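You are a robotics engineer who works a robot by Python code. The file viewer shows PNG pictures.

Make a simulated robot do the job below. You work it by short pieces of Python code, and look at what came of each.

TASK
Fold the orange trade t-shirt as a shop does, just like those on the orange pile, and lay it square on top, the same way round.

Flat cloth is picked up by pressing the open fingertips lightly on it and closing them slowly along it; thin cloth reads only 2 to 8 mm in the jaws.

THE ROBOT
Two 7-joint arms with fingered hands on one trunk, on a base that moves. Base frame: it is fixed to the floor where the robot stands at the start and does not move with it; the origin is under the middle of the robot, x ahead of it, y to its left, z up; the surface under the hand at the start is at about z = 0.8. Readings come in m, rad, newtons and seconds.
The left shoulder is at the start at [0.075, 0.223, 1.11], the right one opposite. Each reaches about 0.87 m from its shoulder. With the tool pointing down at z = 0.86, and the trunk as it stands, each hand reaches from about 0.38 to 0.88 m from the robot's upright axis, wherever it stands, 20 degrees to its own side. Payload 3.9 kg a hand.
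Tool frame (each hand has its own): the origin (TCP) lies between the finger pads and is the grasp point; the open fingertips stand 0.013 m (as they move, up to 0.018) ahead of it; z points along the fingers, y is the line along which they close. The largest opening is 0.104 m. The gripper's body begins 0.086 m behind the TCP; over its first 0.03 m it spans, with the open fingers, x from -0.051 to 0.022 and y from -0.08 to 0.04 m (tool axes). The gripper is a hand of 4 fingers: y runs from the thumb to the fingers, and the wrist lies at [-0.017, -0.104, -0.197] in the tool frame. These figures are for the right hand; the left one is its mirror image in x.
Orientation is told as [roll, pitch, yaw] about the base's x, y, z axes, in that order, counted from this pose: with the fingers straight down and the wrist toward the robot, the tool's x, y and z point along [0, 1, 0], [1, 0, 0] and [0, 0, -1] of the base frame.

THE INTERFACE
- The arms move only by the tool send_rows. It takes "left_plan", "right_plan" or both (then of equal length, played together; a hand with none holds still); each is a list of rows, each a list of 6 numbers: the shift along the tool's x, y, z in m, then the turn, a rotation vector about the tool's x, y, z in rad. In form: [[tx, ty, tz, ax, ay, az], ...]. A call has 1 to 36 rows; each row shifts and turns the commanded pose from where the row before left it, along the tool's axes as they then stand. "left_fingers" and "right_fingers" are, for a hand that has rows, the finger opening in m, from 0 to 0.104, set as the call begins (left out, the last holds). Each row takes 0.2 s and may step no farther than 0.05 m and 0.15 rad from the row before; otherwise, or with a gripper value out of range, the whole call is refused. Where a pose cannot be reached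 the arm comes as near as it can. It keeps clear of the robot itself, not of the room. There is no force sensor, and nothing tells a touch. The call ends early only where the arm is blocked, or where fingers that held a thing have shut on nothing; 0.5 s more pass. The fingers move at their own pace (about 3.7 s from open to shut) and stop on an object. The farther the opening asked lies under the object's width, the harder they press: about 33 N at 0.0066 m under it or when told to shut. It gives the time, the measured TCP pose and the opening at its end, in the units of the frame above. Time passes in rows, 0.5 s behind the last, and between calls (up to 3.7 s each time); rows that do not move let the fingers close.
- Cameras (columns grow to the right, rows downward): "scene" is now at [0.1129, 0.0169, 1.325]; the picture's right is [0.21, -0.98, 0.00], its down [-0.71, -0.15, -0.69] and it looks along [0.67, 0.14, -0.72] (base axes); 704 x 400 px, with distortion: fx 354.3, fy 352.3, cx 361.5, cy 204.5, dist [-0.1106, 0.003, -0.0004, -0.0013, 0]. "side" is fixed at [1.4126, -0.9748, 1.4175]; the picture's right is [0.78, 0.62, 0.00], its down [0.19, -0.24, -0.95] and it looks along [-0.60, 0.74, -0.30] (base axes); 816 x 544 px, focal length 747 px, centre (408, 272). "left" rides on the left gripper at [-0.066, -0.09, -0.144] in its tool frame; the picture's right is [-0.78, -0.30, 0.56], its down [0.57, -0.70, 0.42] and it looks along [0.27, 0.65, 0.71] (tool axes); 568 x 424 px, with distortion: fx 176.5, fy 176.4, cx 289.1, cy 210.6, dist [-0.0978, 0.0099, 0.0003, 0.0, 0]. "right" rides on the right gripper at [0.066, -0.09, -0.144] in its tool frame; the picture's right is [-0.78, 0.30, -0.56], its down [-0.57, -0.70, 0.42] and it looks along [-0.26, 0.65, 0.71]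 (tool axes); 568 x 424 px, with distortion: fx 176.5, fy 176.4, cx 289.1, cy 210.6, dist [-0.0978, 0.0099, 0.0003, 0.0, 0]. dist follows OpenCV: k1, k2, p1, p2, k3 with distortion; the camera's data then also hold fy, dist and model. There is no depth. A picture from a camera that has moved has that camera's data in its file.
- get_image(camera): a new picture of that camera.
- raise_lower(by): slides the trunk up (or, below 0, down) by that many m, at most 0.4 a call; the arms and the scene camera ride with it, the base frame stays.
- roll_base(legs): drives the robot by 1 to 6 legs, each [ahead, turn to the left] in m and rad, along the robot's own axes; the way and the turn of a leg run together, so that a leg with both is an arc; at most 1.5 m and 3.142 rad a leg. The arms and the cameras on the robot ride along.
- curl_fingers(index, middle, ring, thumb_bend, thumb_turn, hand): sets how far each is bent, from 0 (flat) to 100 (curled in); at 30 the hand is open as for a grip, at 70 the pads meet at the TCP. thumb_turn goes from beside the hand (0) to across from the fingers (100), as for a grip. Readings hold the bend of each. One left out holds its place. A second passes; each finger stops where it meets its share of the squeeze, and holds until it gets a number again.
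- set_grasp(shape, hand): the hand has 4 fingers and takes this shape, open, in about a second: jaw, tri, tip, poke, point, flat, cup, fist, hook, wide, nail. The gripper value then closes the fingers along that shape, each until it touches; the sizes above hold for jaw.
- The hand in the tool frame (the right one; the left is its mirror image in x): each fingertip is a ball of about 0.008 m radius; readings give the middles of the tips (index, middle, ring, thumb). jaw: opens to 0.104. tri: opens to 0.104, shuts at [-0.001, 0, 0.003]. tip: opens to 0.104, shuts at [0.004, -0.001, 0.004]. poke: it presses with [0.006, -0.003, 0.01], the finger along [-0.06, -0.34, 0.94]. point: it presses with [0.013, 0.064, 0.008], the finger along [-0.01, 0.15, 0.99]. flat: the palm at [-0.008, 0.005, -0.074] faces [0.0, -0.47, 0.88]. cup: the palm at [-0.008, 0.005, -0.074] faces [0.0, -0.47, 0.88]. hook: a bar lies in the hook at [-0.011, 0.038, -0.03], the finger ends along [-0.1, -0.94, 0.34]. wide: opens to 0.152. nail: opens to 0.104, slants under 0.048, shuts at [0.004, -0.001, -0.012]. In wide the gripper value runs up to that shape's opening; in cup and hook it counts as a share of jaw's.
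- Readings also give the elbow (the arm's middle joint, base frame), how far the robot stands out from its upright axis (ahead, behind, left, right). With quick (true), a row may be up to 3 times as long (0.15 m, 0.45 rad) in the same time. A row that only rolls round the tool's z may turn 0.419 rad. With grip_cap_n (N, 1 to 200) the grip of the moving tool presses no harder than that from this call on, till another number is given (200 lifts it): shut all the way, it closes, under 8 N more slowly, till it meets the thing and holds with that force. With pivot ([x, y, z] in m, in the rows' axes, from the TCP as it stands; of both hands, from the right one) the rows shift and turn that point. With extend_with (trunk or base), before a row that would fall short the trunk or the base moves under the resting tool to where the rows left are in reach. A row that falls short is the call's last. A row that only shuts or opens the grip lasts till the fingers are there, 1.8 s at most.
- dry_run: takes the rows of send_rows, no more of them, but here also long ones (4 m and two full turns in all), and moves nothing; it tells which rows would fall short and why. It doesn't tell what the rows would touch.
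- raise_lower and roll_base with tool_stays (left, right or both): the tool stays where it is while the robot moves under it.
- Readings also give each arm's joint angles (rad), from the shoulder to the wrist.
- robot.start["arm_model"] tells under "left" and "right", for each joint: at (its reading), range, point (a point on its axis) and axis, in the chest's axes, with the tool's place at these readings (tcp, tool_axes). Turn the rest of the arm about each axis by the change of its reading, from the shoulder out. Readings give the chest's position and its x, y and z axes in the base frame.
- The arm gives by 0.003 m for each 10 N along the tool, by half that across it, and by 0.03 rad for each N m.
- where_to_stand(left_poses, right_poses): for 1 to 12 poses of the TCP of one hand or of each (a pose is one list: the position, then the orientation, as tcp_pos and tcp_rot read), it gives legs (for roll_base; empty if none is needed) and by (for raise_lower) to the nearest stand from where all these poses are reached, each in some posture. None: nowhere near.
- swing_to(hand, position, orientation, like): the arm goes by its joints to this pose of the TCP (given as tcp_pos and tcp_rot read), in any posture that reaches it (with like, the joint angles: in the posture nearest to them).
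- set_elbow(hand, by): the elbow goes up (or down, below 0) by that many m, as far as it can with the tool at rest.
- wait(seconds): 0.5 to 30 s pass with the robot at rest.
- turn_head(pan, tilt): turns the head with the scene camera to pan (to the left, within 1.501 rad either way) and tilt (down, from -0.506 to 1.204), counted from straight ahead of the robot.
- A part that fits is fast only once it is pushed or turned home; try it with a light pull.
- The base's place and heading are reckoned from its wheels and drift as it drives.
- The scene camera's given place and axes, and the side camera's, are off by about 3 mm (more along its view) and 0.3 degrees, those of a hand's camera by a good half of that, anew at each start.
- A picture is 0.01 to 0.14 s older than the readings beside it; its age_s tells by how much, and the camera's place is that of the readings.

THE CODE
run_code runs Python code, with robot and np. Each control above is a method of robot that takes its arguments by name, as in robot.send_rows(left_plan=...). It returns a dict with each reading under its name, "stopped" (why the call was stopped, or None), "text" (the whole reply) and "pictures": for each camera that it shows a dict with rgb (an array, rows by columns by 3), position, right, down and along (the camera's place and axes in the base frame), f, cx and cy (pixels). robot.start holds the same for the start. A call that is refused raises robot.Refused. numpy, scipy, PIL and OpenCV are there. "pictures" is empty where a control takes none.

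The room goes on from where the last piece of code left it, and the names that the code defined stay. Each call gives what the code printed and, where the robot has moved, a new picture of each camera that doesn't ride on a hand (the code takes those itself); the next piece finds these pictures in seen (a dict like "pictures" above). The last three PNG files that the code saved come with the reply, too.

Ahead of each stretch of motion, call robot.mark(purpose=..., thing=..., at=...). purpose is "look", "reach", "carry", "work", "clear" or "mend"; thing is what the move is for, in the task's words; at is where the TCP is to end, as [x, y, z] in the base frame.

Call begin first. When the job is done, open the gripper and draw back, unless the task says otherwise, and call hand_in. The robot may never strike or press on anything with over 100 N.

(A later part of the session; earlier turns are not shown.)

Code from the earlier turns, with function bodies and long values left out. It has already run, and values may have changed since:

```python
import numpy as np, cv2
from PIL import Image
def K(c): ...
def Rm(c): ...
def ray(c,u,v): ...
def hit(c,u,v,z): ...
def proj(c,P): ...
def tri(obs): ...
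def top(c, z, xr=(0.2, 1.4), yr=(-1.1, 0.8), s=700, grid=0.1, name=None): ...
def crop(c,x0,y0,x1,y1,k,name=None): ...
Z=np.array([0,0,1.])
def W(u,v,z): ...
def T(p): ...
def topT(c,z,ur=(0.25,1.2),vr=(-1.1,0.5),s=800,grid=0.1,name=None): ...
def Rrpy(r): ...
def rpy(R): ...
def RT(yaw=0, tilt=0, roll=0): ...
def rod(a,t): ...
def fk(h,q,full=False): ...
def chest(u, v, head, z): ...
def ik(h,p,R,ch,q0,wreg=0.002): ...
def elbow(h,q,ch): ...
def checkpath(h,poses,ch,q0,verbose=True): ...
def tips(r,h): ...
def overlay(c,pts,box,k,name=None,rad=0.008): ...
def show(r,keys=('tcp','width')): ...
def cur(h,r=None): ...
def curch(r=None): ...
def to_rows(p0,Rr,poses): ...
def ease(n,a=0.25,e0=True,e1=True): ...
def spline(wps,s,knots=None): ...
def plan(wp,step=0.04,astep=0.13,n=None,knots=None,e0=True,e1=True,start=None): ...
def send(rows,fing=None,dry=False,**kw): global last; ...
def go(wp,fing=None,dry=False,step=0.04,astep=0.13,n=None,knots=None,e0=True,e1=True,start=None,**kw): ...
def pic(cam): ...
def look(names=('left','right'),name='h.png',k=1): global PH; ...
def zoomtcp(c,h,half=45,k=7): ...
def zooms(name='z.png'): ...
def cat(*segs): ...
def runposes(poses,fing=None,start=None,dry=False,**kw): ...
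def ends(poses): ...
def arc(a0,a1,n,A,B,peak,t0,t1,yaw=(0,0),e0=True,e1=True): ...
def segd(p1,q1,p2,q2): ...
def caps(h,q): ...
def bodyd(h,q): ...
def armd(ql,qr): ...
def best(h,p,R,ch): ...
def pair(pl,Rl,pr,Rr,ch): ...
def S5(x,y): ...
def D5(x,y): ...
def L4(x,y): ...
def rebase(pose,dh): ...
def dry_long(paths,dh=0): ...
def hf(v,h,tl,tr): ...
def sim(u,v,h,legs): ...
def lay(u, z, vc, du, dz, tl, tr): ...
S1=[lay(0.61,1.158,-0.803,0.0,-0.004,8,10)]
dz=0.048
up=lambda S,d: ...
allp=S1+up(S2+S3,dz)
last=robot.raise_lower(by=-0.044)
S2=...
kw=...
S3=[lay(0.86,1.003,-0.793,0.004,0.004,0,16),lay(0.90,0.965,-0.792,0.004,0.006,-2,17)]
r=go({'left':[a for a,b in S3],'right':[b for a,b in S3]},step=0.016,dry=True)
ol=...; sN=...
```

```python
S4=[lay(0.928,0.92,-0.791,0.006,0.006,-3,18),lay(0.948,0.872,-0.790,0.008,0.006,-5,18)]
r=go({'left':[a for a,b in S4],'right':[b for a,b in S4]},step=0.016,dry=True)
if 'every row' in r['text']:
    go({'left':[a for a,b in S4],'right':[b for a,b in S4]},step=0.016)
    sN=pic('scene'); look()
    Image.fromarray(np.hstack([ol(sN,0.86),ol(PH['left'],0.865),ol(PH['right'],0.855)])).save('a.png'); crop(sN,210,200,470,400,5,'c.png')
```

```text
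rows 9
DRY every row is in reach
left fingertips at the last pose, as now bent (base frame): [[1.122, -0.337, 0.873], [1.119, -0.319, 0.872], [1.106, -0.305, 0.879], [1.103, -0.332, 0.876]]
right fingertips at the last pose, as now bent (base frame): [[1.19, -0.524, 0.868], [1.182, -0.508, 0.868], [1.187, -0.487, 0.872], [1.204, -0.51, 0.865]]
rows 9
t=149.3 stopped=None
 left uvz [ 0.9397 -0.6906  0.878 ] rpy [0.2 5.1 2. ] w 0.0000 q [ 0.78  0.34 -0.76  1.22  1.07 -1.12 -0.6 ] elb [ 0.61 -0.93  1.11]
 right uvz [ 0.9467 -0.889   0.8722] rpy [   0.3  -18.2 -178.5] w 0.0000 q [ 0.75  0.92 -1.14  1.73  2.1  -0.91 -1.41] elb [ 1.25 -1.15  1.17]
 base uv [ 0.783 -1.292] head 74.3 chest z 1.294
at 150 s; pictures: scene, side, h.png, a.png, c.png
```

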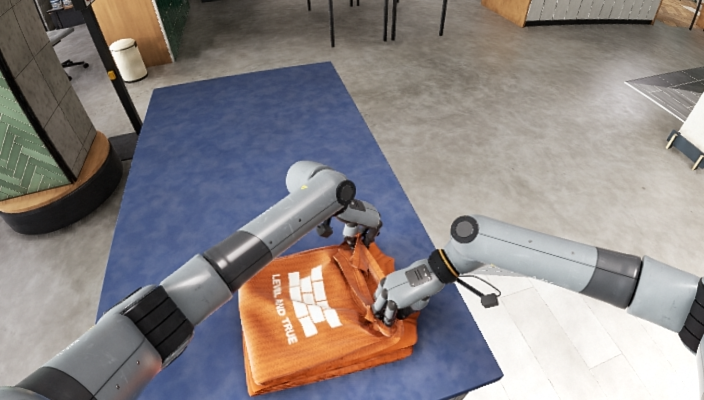

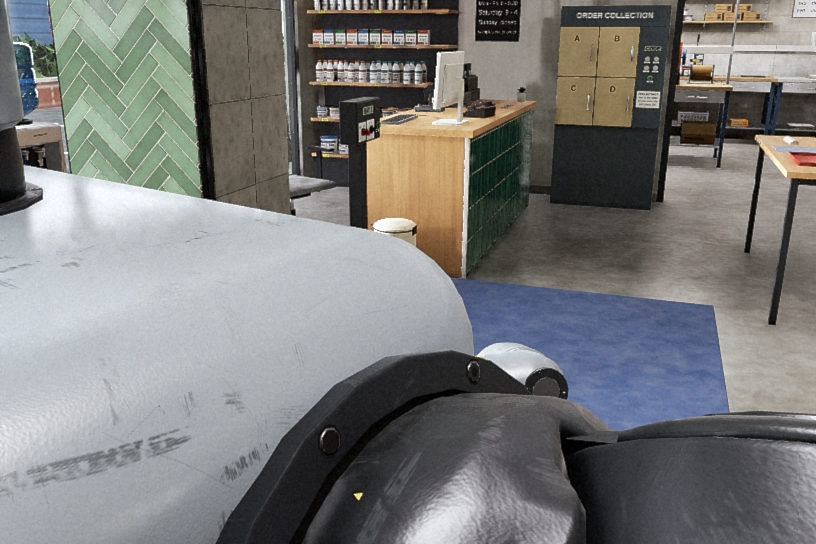

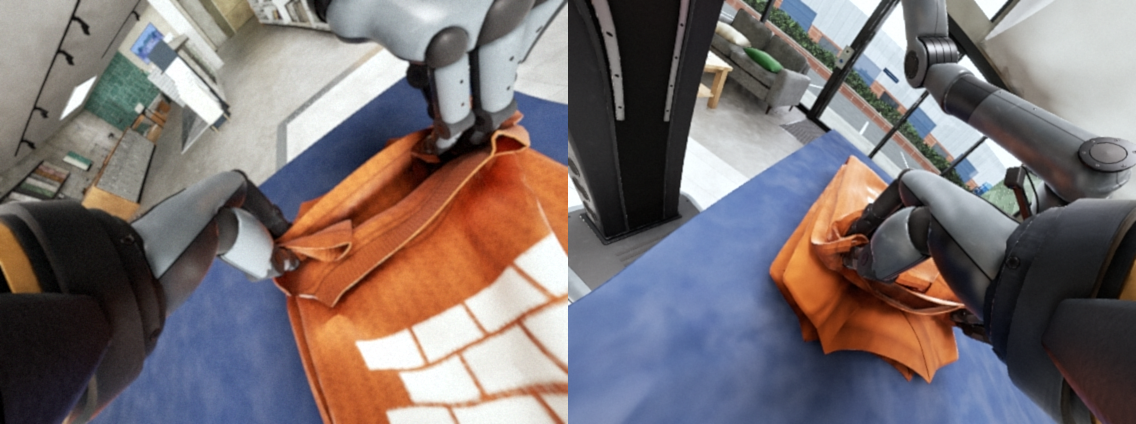

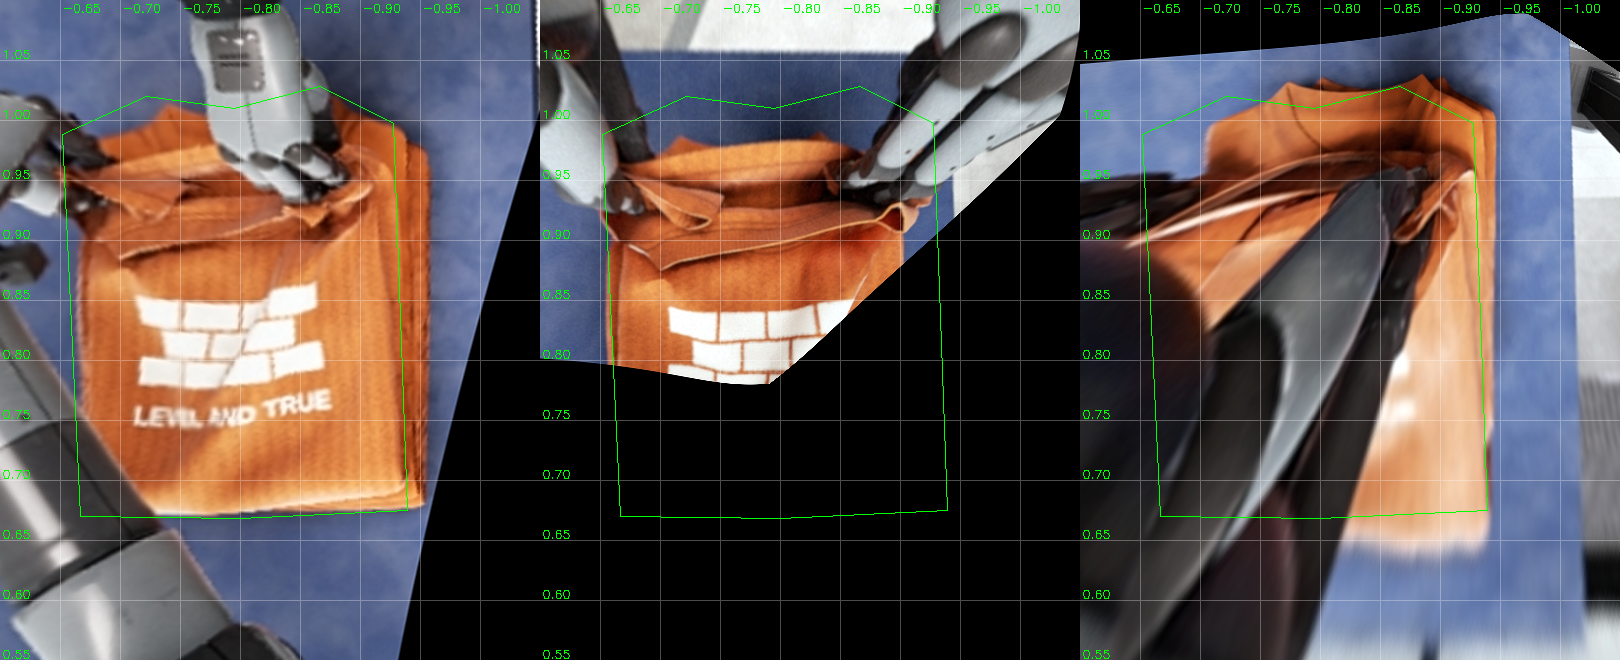

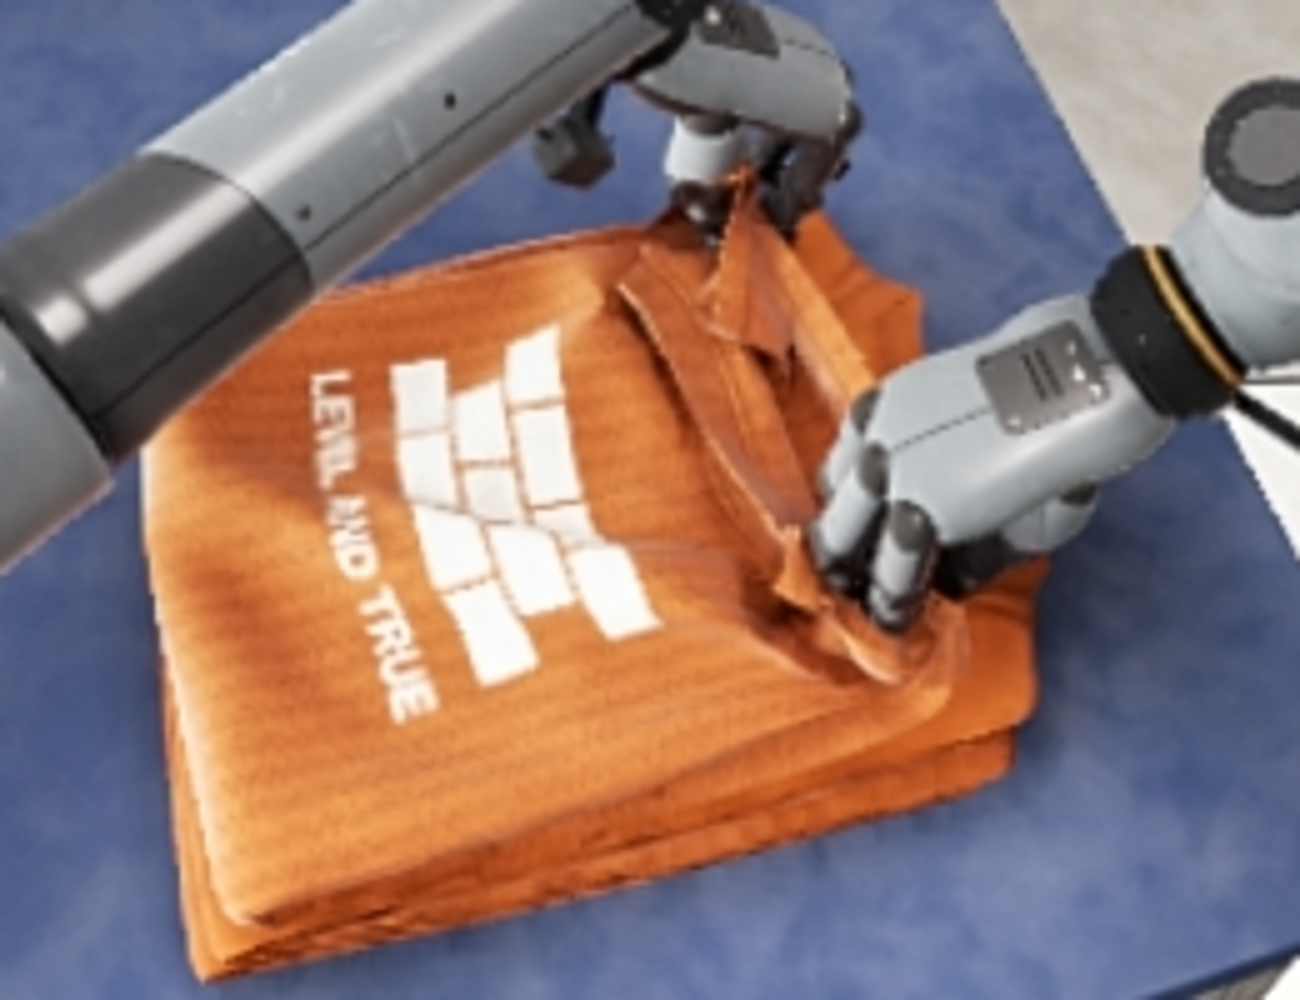

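```python
robot.mark(purpose='clear',thing='folded orange t-shirt on the pile',at=W(0.97,-0.889,0.93).tolist())
s0={h:cur(h) for h in ('left','right')}
p0,_=plan({'left':[(W(0.953,-0.691,0.871),RT(1.8,-5))],'right':[(W(0.953,-0.889,0.866),RT(181.8,15))]},n=2,start=s0)
p1,_=plan({'left':[(W(0.975,-0.691,0.873),RT(1.8,-3))],'right':[(W(0.972,-0.889,0.869),RT(181.8,12))]},n=6,start=ends(p0),e1=False)
p2,_=plan({'left':[(W(0.985,-0.691,0.90),RT(1.8,0)),(W(0.98,-0.688,0.94),RT(1.8,0))],'right':[(W(0.985,-0.889,0.897),RT(181.8,10)),(W(0.98,-0.893,0.935),RT(181.8,8))]},step=0.022,start=ends(p1))
r=runposes(cat(p0,p1,p2),start=s0,dry=True)
if 'every row' in r['text']:
    runposes(p0,start=s0)
    runposes(cat(p1,p2),start=ends(p0),fing={'left':0.04,'right':0.04})
    sN=pic('scene'); look()
    Image.fromarray(np.hstack([ol(sN,0.86),ol(PH['left'],0.865),ol(PH['right'],0.855)])).save('a.png'); crop(sN,210,200,470,400,5,'c.png')
```

```text
rows 13 max 0.019 0.028
DRY every row is in reach
left fingertips at the last pose, as now bent (base frame): [[1.159, -0.321, 0.936], [1.156, -0.303, 0.935], [1.143, -0.288, 0.941], [1.14, -0.316, 0.937]]
right fingertips at the last pose, as now bent (base frame): [[1.223, -0.517, 0.93], [1.216, -0.5, 0.929], [1.219, -0.479, 0.936], [1.237, -0.502, 0.929]]
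rows 2 max 0.008 0.028
t=151.5 stopped=None
 left uvz [ 0.9523 -0.6914  0.8714] rpy [0.2 5.1 2.1] w 0.0000 q [ 0.81  0.3  -0.77  1.16  1.07 -1.09 -0.61] elb [ 0.62 -0.93  1.11]
 right uvz [ 0.9533 -0.8887  0.8653] rpy [-1.000e-01 -1.540e+01 -1.781e+02] w 0.0000 q [ 0.77  0.93 -1.17  1.74  2.05 -0.89 -1.39] elb [ 1.25 -1.15  1.17]
 base uv [ 0.783 -1.292] head 74.3 chest z 1.294
rows 11 max 0.019 0.027
t=155.0 stopped=None
 left uvz [ 0.9799 -0.688   0.9402] rpy [-0.3  0.1  2. ] w 0.0411 q [ 0.85  0.31 -0.7   1.26  1.11 -1.15 -0.55] elb [ 0.62 -0.92  1.12]
 right uvz [ 0.9807 -0.8927  0.9347] rpy [ 1.00e-01 -8.40e+00 -1.78e+02] w 0.0403 q [ 0.89  1.11 -1.17  1.95  2.   -0.92 -1.18] elb [ 1.28 -1.16  1.23]
 base uv [ 0.783 -1.292] head 74.3 chest z 1.294
at 155 s; pictures: scene, side, h.png, a.png, c.png
```

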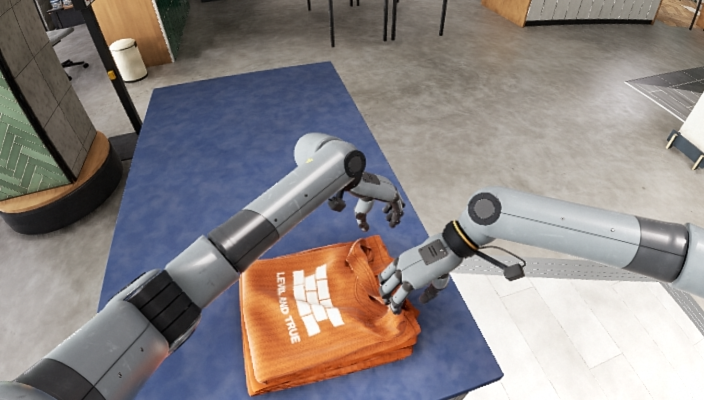

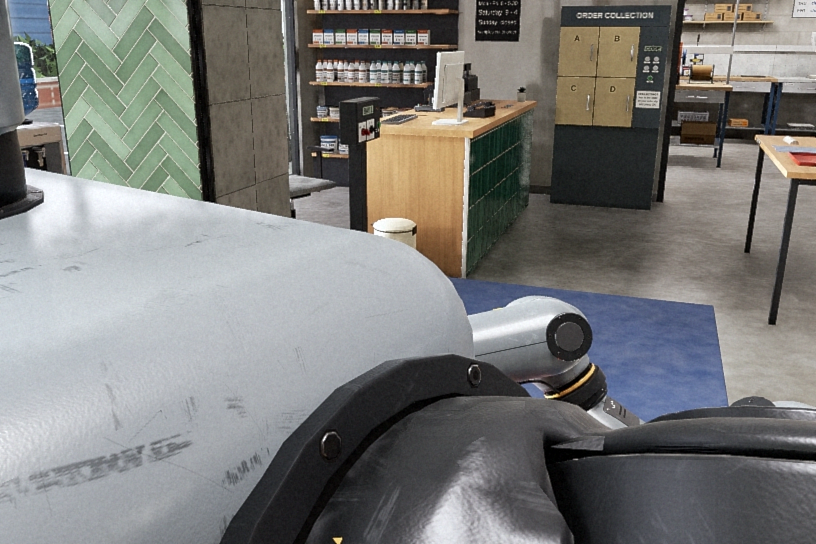

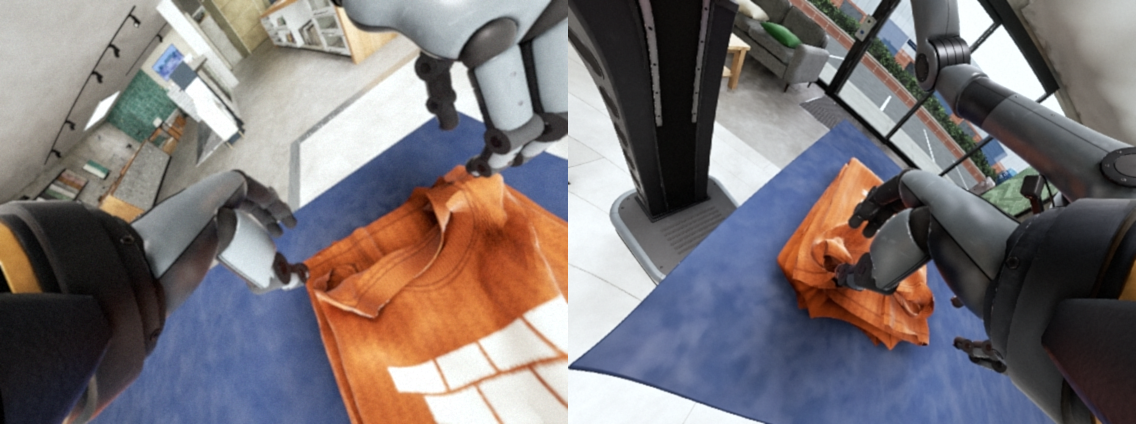

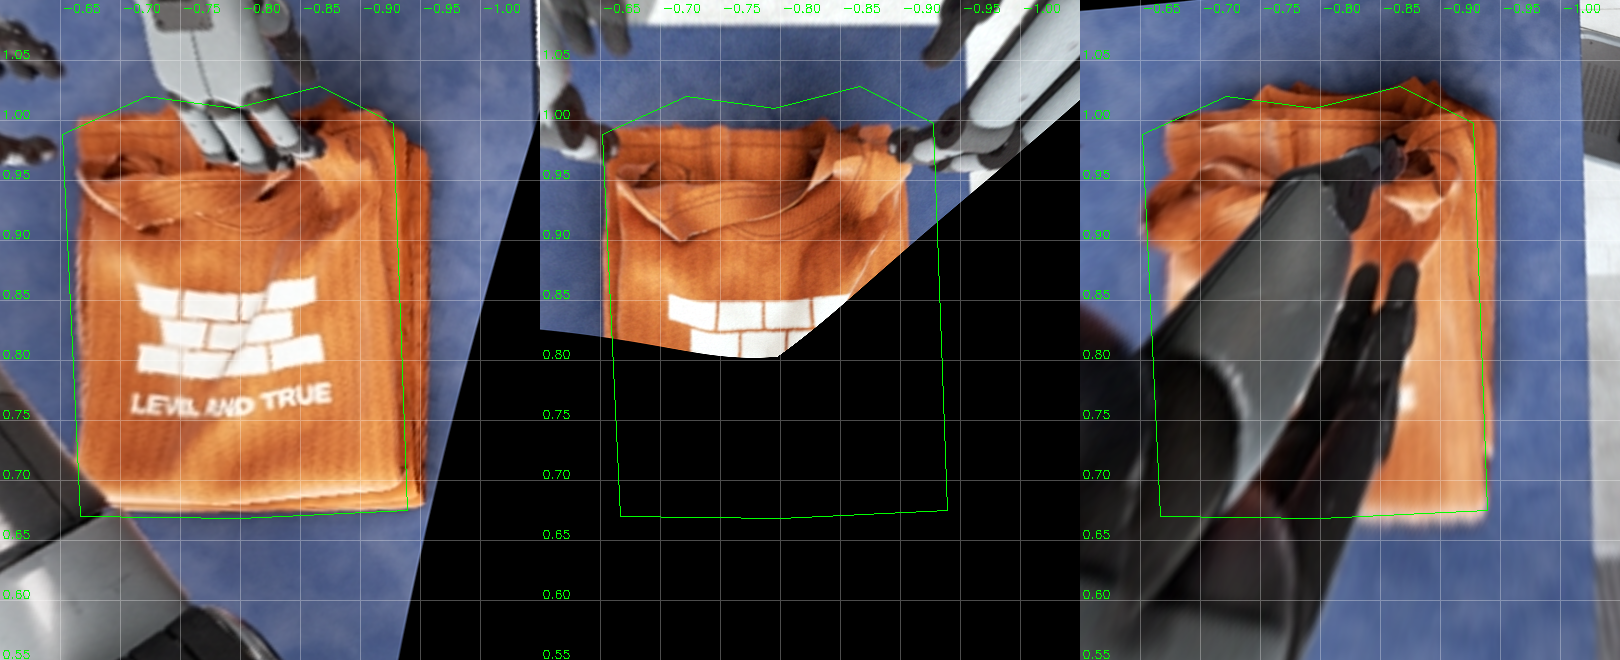

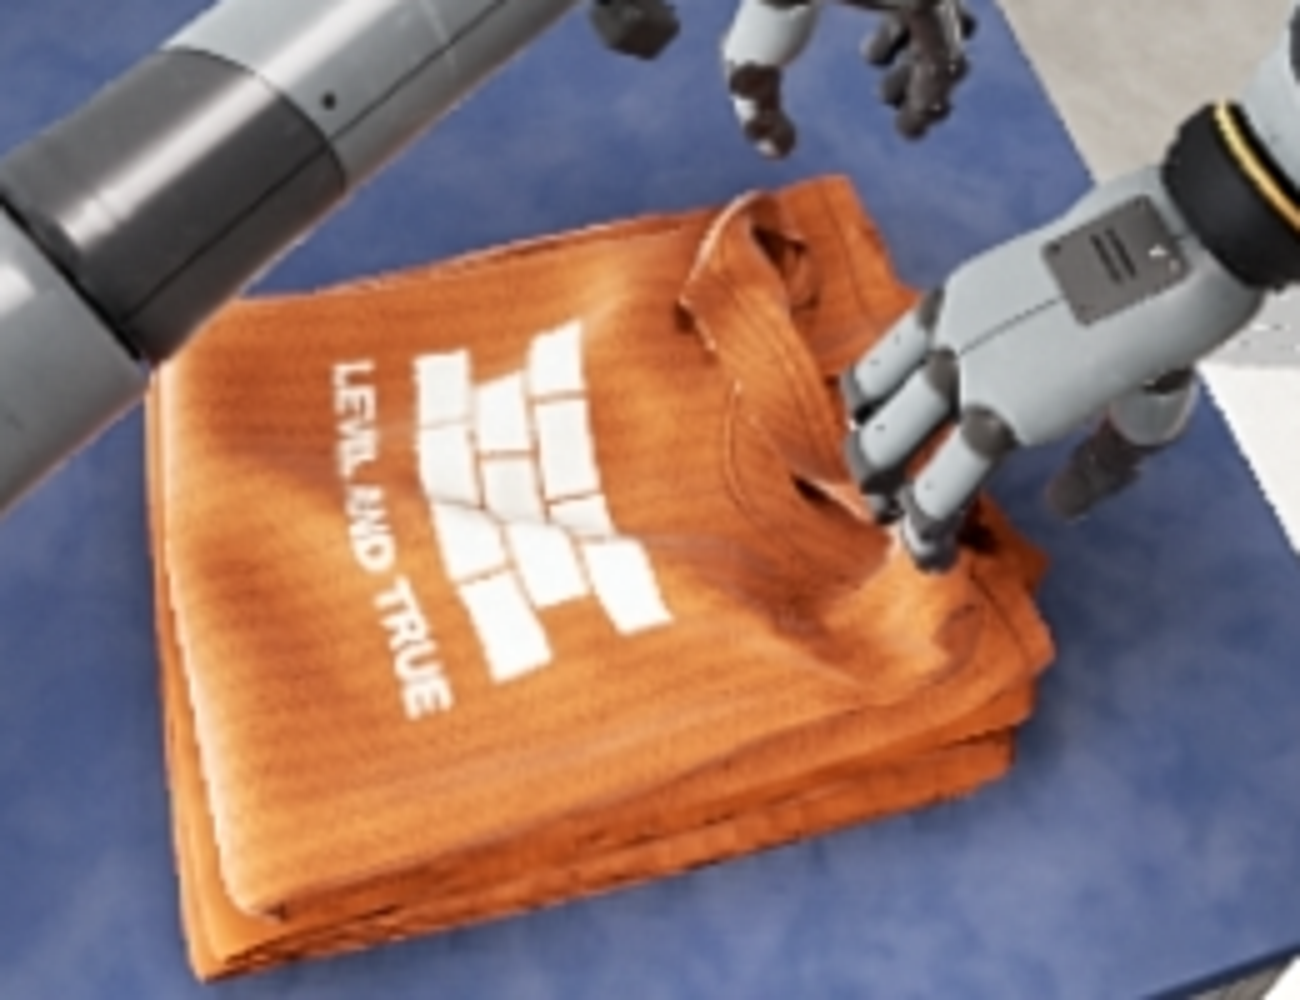

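```python
hl=PH['left']; hr=PH['right']
crop(hl,290,140,568,424,4,'a.png'); crop(hr,195,150,385,360,5,'b.png')
def Sx(x,y): return (sN,210+x/5-.5,200+y/5-.5)
import copy
def corr(c,d):
    c=dict(c); c['position']=c['position']+d; return c
hlc=corr(hl,W(0.008,-0.006,-0.006))
for nm,obs in dict(lpoint=[Sx(685,303),(hlc,374,318)],lshoulder=[Sx(755,192),(hlc,309,289)],brickTL=[Sx(580,320),(hlc,388,367)],brickTL2=[Sx(528,345),(hlc,397,391)],hemL=[Sx(847,175),(hlc,307,262)]).items():
    P,e=tri(obs); print(nm,np.round(T(P),4),e)
```

```text
lpoint [ 0.9071 -0.7256  0.8727] [array([-0.8,  0. ]), array([-0.5, -2. ])]
lshoulder [ 0.9586 -0.6679  0.8662] [array([ 0.9, -0.6]), array([1.3, 1.7])]
brickTL [ 0.8634 -0.7152  0.8623] [array([-0.1, -0.1]), array([ 0. , -0.4])]
brickTL2 [ 0.8393 -0.7097  0.8444] [array([-0.2, -0.1]), array([ 0.1, -0.6])]
hemL [ 0.9956 -0.6771  0.871 ] [array([-1. ,  1.1]), array([-2. , -1.7])]
at 155 s; pictures: a.png, b.png
```

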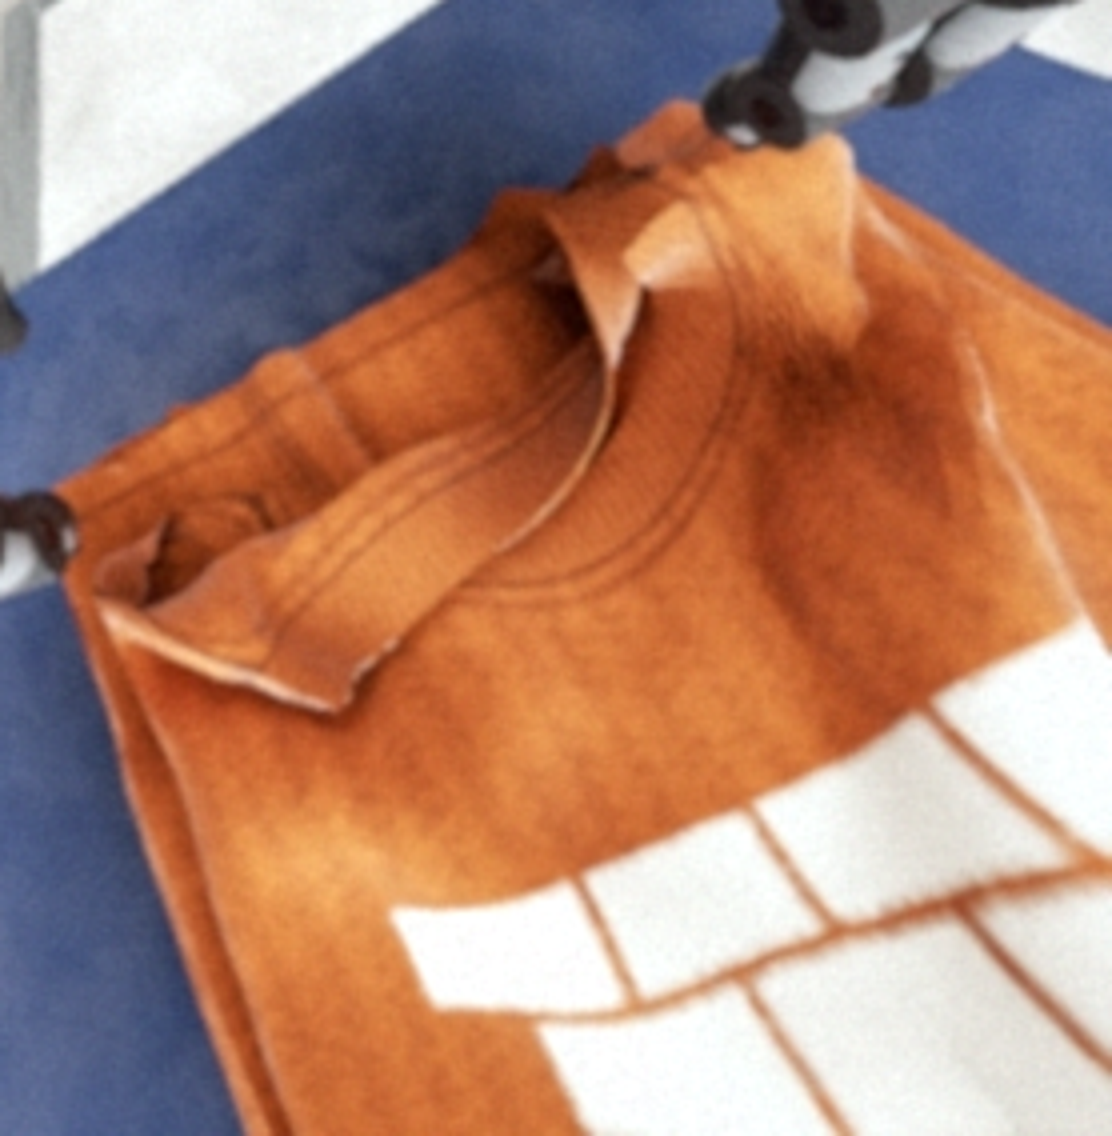

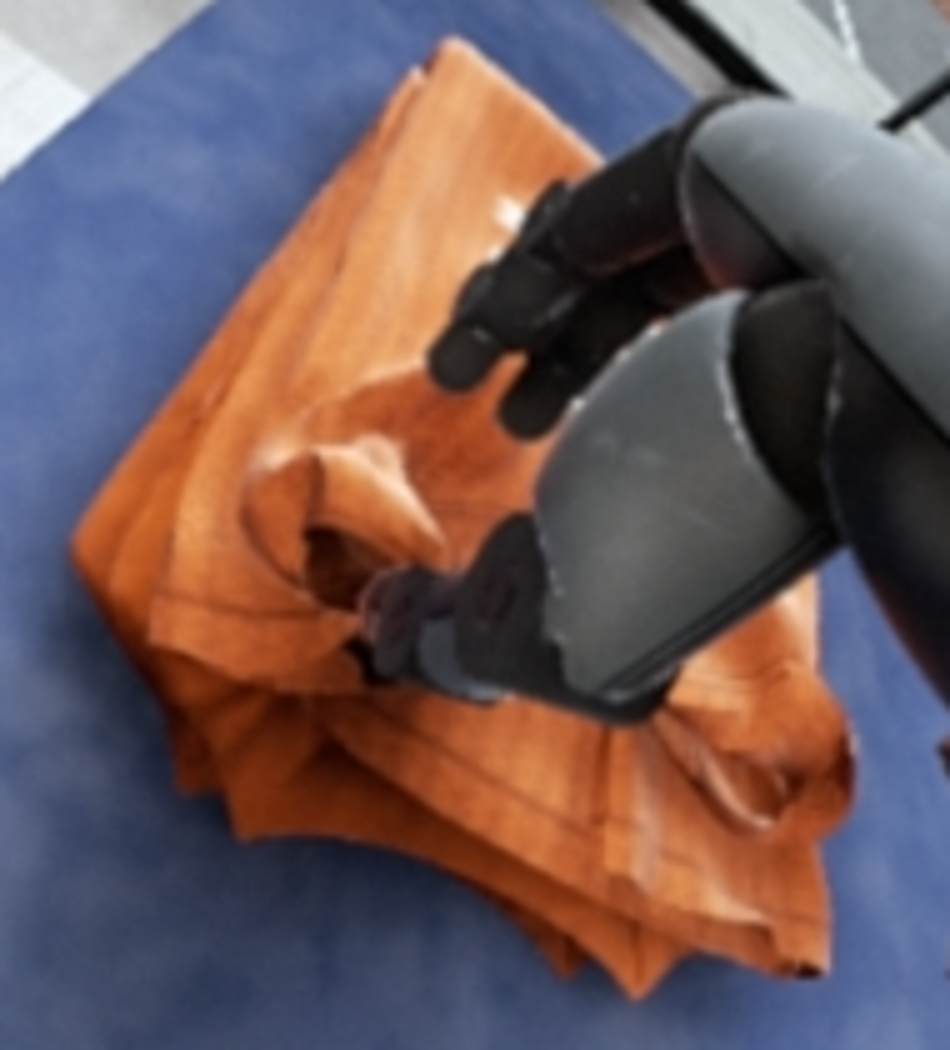

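```python
robot.mark(purpose='work',thing='folded orange t-shirt: stroke the collar flat',at=W(1.01,-0.72,0.872).tolist())
hlA=hl; hrA=hr
wp={'left':[(W(0.90,-0.708,0.93),RT(1.8,0)),(W(0.845,-0.72,0.89),RT(1.8,0))],'right':[(W(0.92,-0.885,0.928),RT(181.8,2)),(W(0.89,-0.882,0.888),RT(181.8,0))]}
r=go(wp,step=0.03,dry=True)
if 'every row' in r['text']:
    go(wp,step=0.03)
    hl=pic('left'); hr=pic('right'); sN=pic('scene')
    crop(hl,270,130,548,414,4,'a.png'); crop(hr,170,190,400,424,4,'b.png')
```

```text
rows 7
DRY every row is in reach
left fingertips at the last pose, as now bent (base frame): [[1.068, -0.388, 0.885], [1.061, -0.37, 0.885], [1.053, -0.35, 0.889], [1.012, -0.402, 0.886]]
right fingertips at the last pose, as now bent (base frame): [[1.114, -0.547, 0.883], [1.106, -0.529, 0.883], [1.099, -0.509, 0.888], [1.163, -0.518, 0.885]]
rows 7
t=157.0 stopped=None
 left uvz [ 0.8453 -0.7195  0.8894] rpy [ 0.1 -0.1  1.6] w 0.0411 q [ 0.5   0.59 -0.61  1.61  1.15 -1.15 -0.66] elb [ 0.51 -0.97  1.09]
 right uvz [ 0.8899 -0.8824  0.8875] rpy [  -0.2    0.2 -178.2] w 0.0403 q [ 0.99  0.83 -1.39  1.92  1.58 -0.81 -0.78] elb [ 1.23 -1.09  1.2 ]
 base uv [ 0.783 -1.292] head 74.3 chest z 1.295
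at 157 s; pictures: scene, side, a.png, b.png
```

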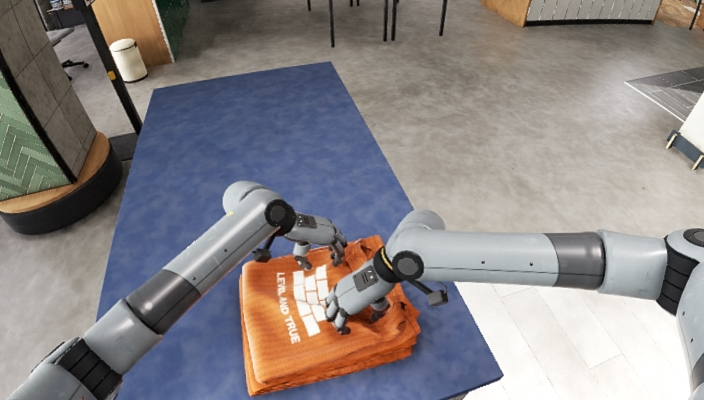

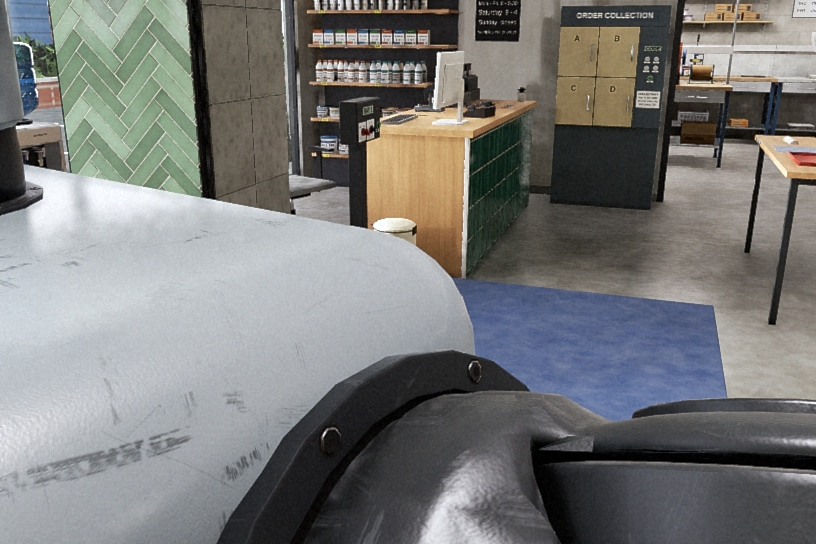

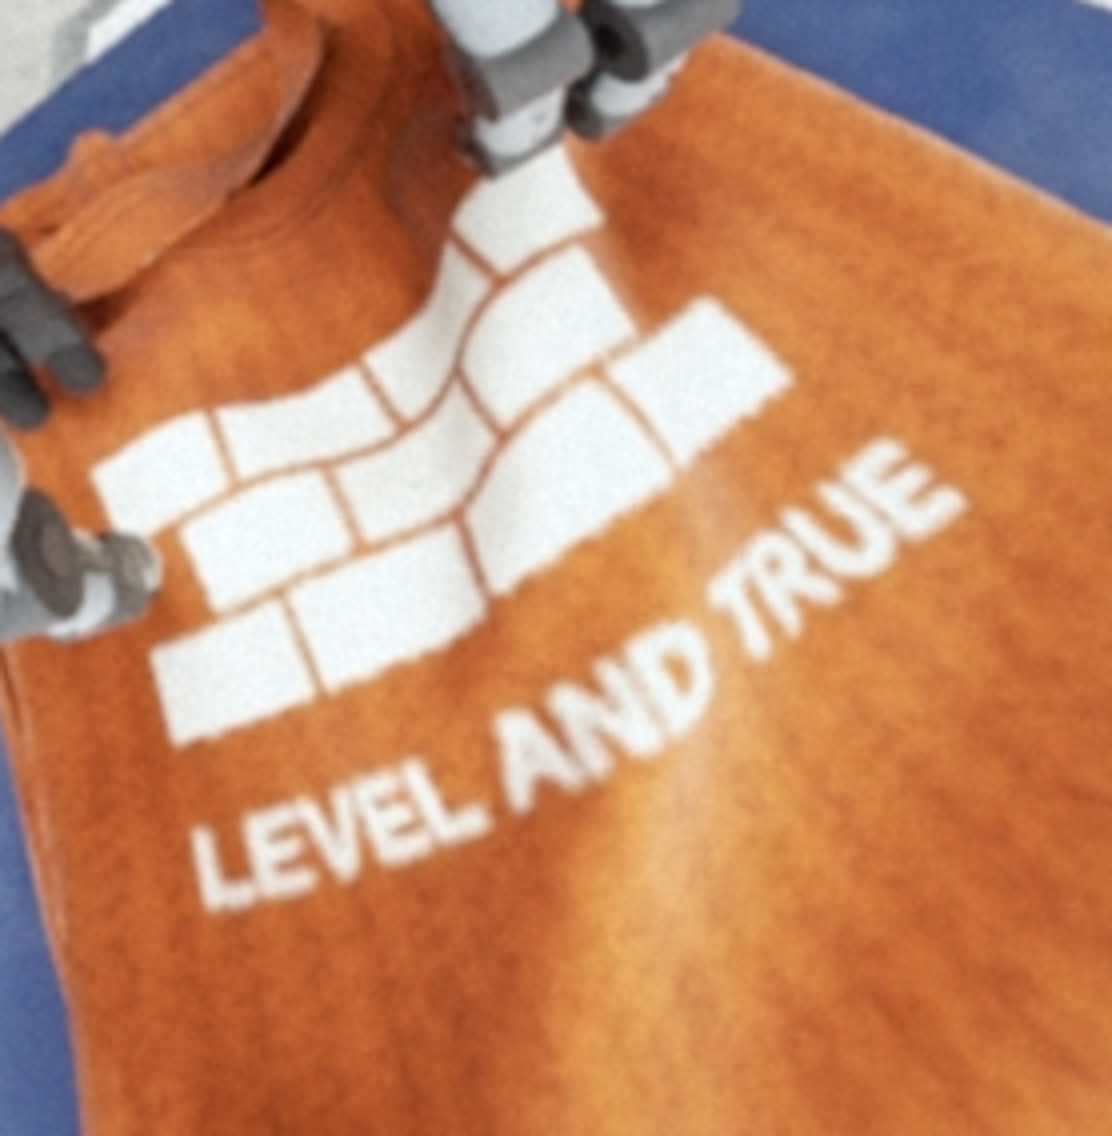

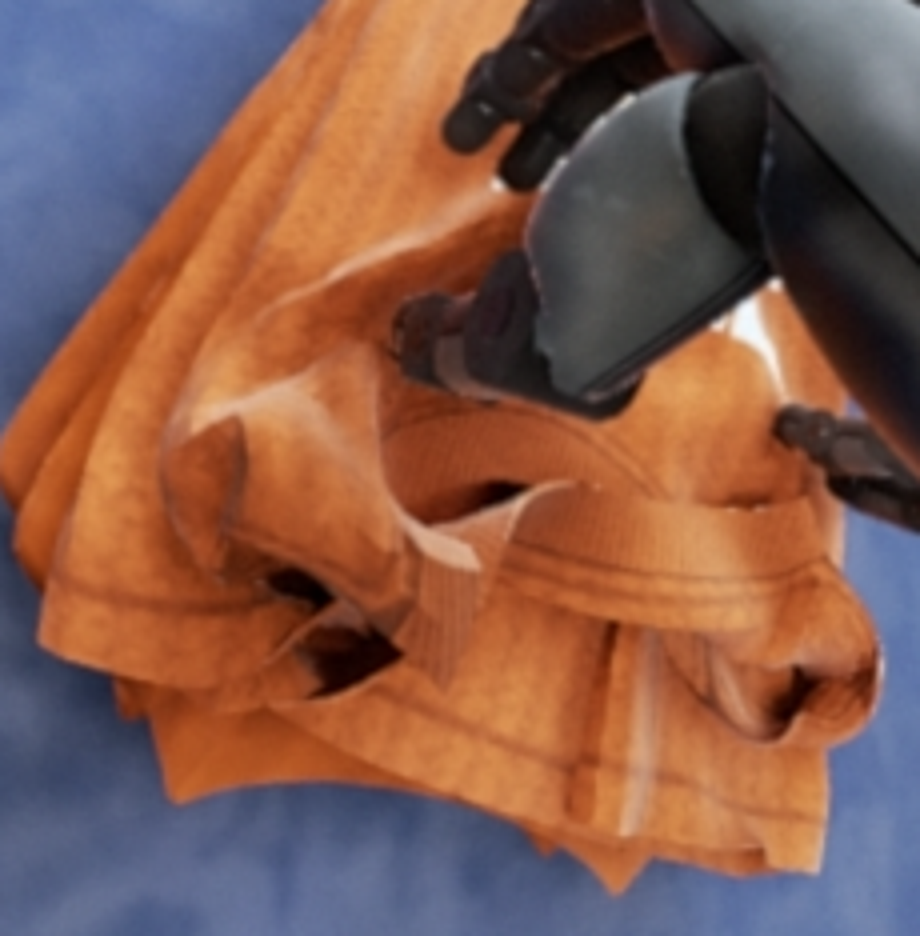

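```python
A_=lambda x,y:(hlA,290+x/4-.5,140+y/4-.5); B_=lambda x,y:(hl,270+x/4-.5,130+y/4-.5)
for nm,(a,b) in dict(brickTL=((388,908),(88,470)),j1=((578,878),(210,410)),j2=((750,808),(360,362)),j3=((925,705),(452,232)),j1b=((635,1000),(237,485)),j2b=((835,930),(402,428)),j3b=((1075,868),(503,283)),row2L=((535,1025),(180,528)),hemflap=((280,352),(92,135))).items():
    P,e=tri([A_(*a),B_(*b)]); print(nm,np.round(T(P),4),e)
C_=lambda x,y:(hrA,195+x/5-.5,150+y/5-.5); D_=lambda x,y:(hr,170+x/4-.5,190+y/4-.5)
for nm,(a,b) in dict(hemR=((153,640),(40,645)),hemL=((828,975),(820,872)),pilepoint=((637,998),(618,893)),pilepointR=((238,837),(177,803)),shoulderR=((318,455),(240,418)),flap=((605,870),(575,820))).items():
    P,e=tri([C_(*a),D_(*b)]); print('R',nm,np.round(T(P),4),e)
```

```text
brickTL [ 0.8561 -0.7087  0.8681] [array([ 0.7, -0.6]), array([-0.6,  0.4])]
j1 [ 0.8498 -0.7497  0.8715] [array([ 0.7, -0.6]), array([-0.6,  0.5])]
j2 [ 0.8465 -0.7885  0.8568] [array([ 0.6, -0.4]), array([-0.4,  0.4])]
j3 [ 0.8537 -0.8238  0.8745] [array([ 0.6, -0.3]), array([-0.4,  0.4])]
j1b [ 0.8275 -0.7478  0.8724] [array([ 0.7, -0.6]), array([-0.6,  0.5])]
j2b [ 0.8242 -0.7879  0.8595] [array([ 0.7, -0.4]), array([-0.5,  0.5])]
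j3b [ 0.8315 -0.8213  0.8814] [array([ 4.3, -0.6]), array([-1.7,  1.6])]
row2L [ 0.8272 -0.7275  0.8674] [array([ 1.2, -1. ]), array([-1. ,  0.8])]
hemflap [ 0.9996 -0.7532  0.8545] [array([ 0.2, -0.2]), array([-0.1,  0.2])]
R hemR [ 1.0037 -0.9157  0.8472] [array([0.4, 0.2]), array([-0.6, -0.3])]
R hemL [ 0.9951 -0.6627  0.8482] [array([ 0.3, -0. ]), array([-0.3, -0. ])]
R pilepoint [ 1.0169 -0.7189  0.8169] [array([0.3, 0. ]), array([-0.4, -0.1])]
R pilepointR [ 1.0255 -0.8649  0.8178] [array([0.8, 0.3]), array([-1.1, -0.4])]
R shoulderR [ 0.9531 -0.9079  0.8782] [array([-0.3, -0.2]), array([0.5, 0.3])]
R flap [ 0.9985 -0.7689  0.8474] [array([-1.1, -0.1]), array([1.6, 0.4])]
at 157 s; pictures: none, as the robot has not moved
```

```python
wp={'left':[(W(0.865,-0.718,0.8745),RT(1.8,0)),(W(0.95,-0.713,0.874),RT(1.8,0)),(W(1.025,-0.71,0.873),RT(1.8,0)),(W(1.05,-0.708,0.90),RT(1.8,0))],
    'right':[(W(0.912,-0.882,0.870),RT(181.8,0)),(W(0.985,-0.884,0.868),RT(181.8,0)),(W(1.05,-0.884,0.867),RT(181.8,0)),(W(1.075,-0.886,0.895),RT(181.8,0))]}
r=go(wp,step=0.015,dry=True)
if 'every row' in r['text']:
    go(wp,step=0.015)
    sN=pic('scene'); look()
    Image.fromarray(np.hstack([ol(sN,0.858),ol(PH['left'],0.862),ol(PH['right'],0.855)])).save('a.png'); crop(sN,210,200,470,400,5,'c.png')
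```

```text
rows 20
DRY every row is in reach
left fingertips at the last pose, as now bent (base frame): [[1.257, -0.308, 0.896], [1.249, -0.29, 0.896], [1.242, -0.27, 0.9], [1.201, -0.322, 0.897]]
right fingertips at the last pose, as now bent (base frame): [[1.289, -0.488, 0.891], [1.282, -0.469, 0.891], [1.274, -0.45, 0.894], [1.339, -0.458, 0.892]]
rows 20
t=161.5 stopped=None
 left uvz [ 1.0499 -0.708   0.8999] rpy [ 0.2 -0.1  1.6] w 0.0407 q [ 0.93  0.11 -0.77  0.98  1.05 -1.02 -0.58] elb [ 0.69 -0.93  1.13]
 right uvz [ 1.0756 -0.8856  0.8956] rpy [  -0.2    0.2 -178.2] w 0.0414 q [ 0.89  1.16 -1.23  1.81  1.96 -0.99 -1.31] elb [ 1.29 -1.17  1.24]
 base uv [ 0.783 -1.292] head 74.3 chest z 1.293
at 162 s; pictures: scene, side, h.png, a.png, c.png
```

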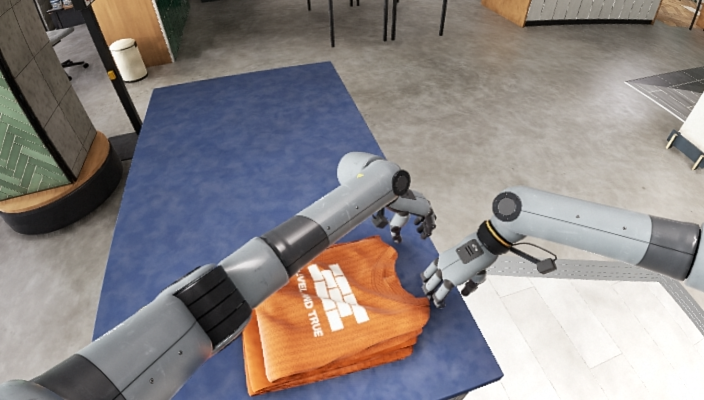

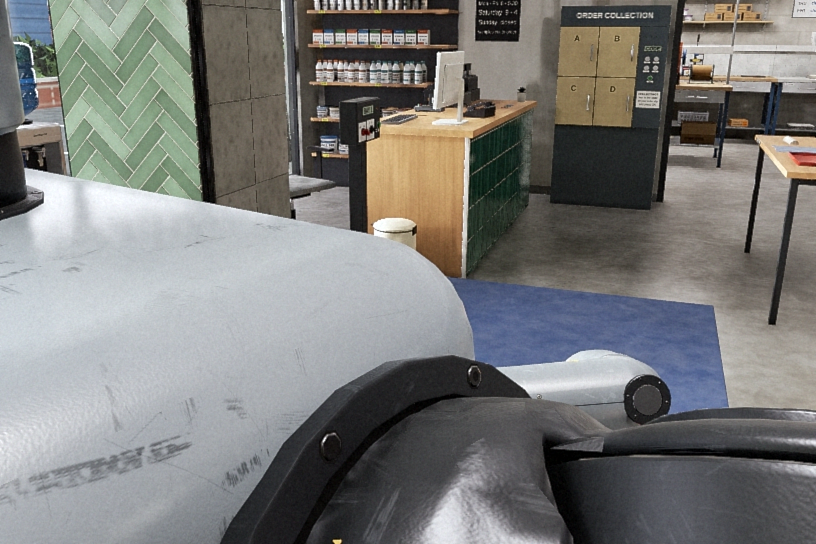

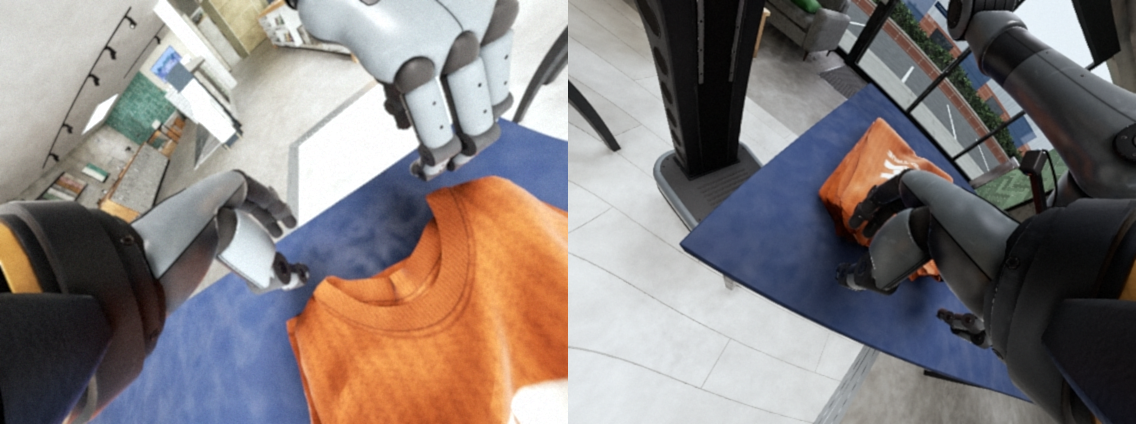

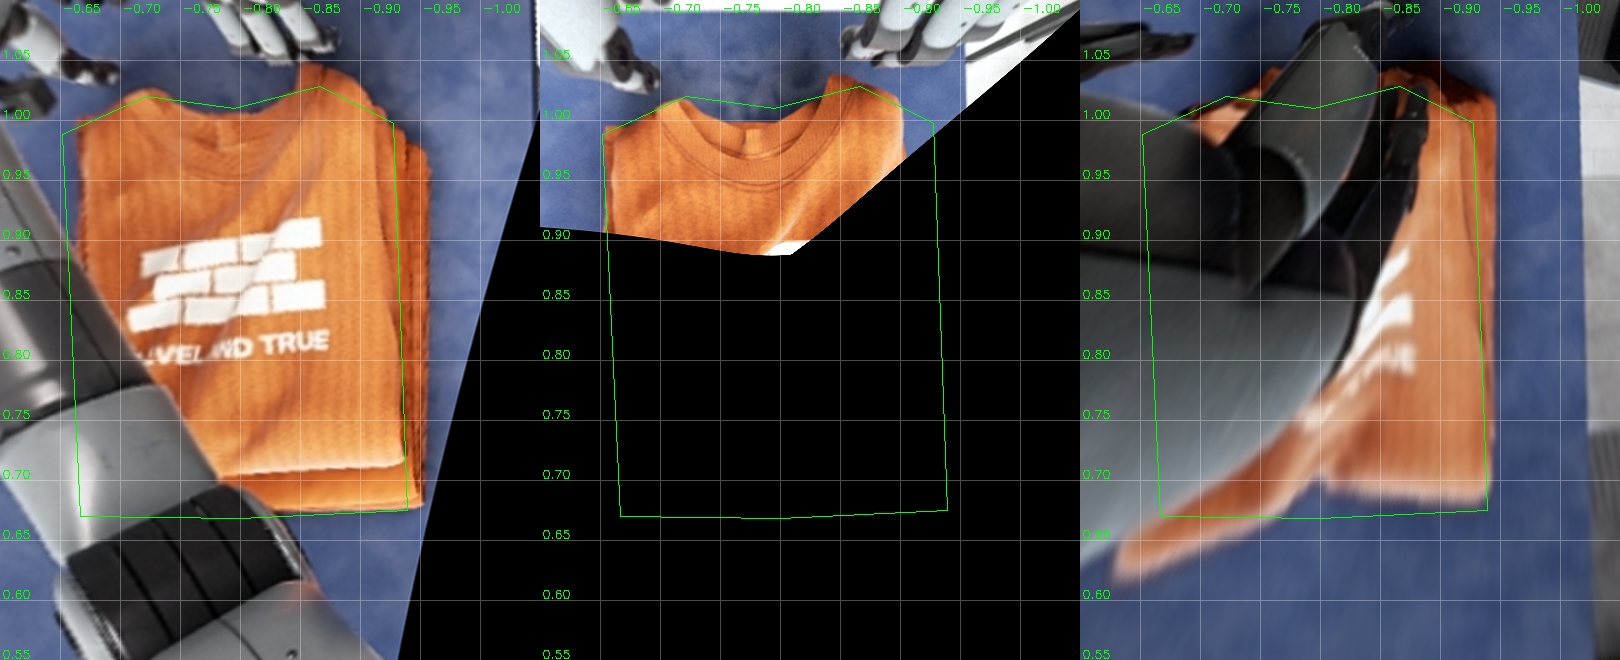

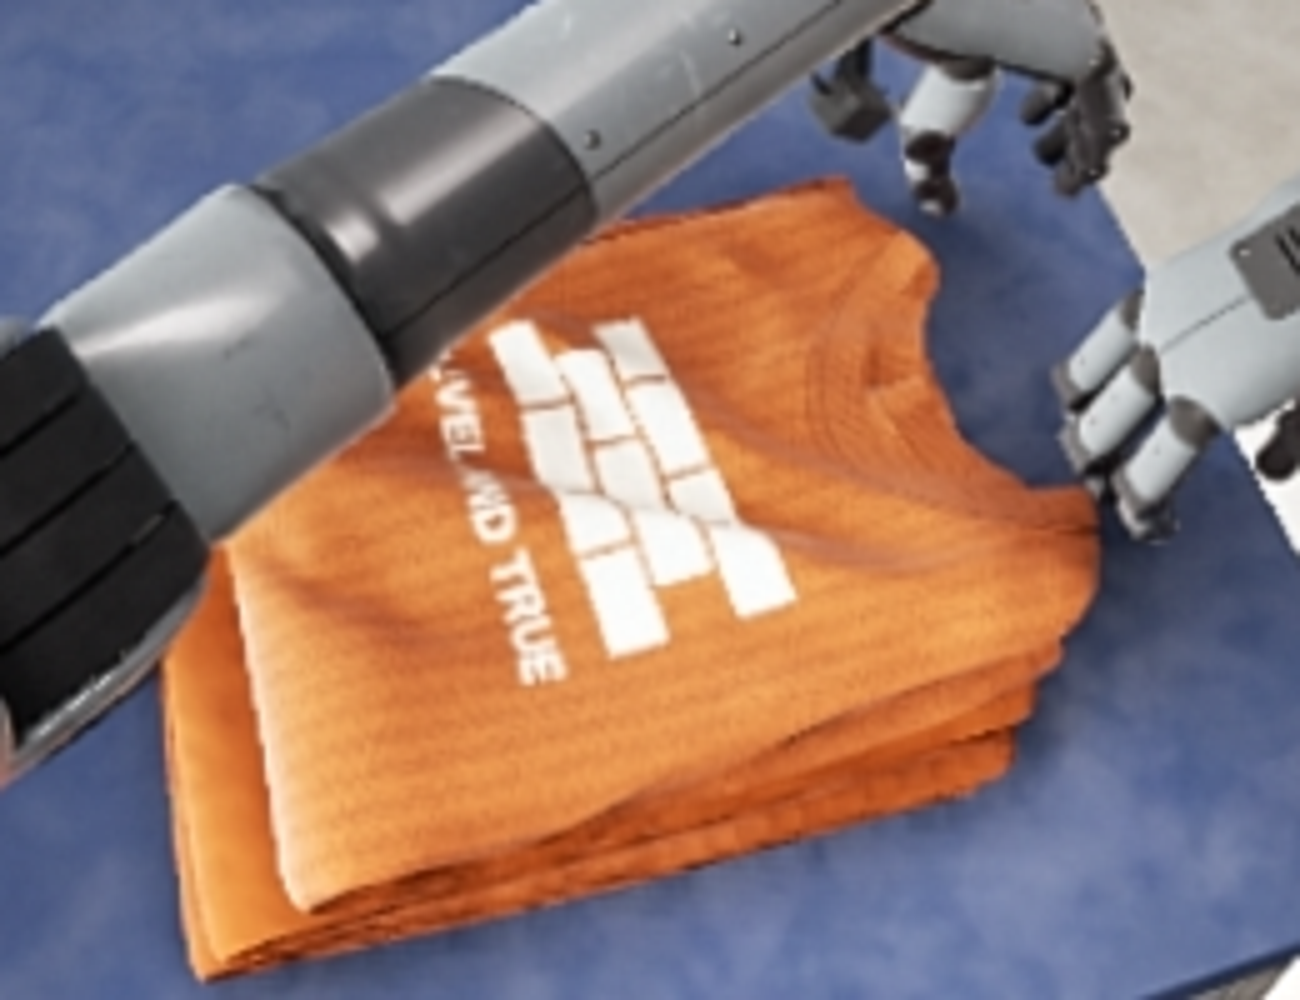

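```python
hl=PH['left']; hr=PH['right']
crop(hl,275,150,568,424,4,'a.png'); crop(hr,230,100,410,310,5,'b.png'); crop(sN,350,225,450,345,10,'c.png');
```

```text
at 162 s; pictures: a.png, b.png, c.png
```

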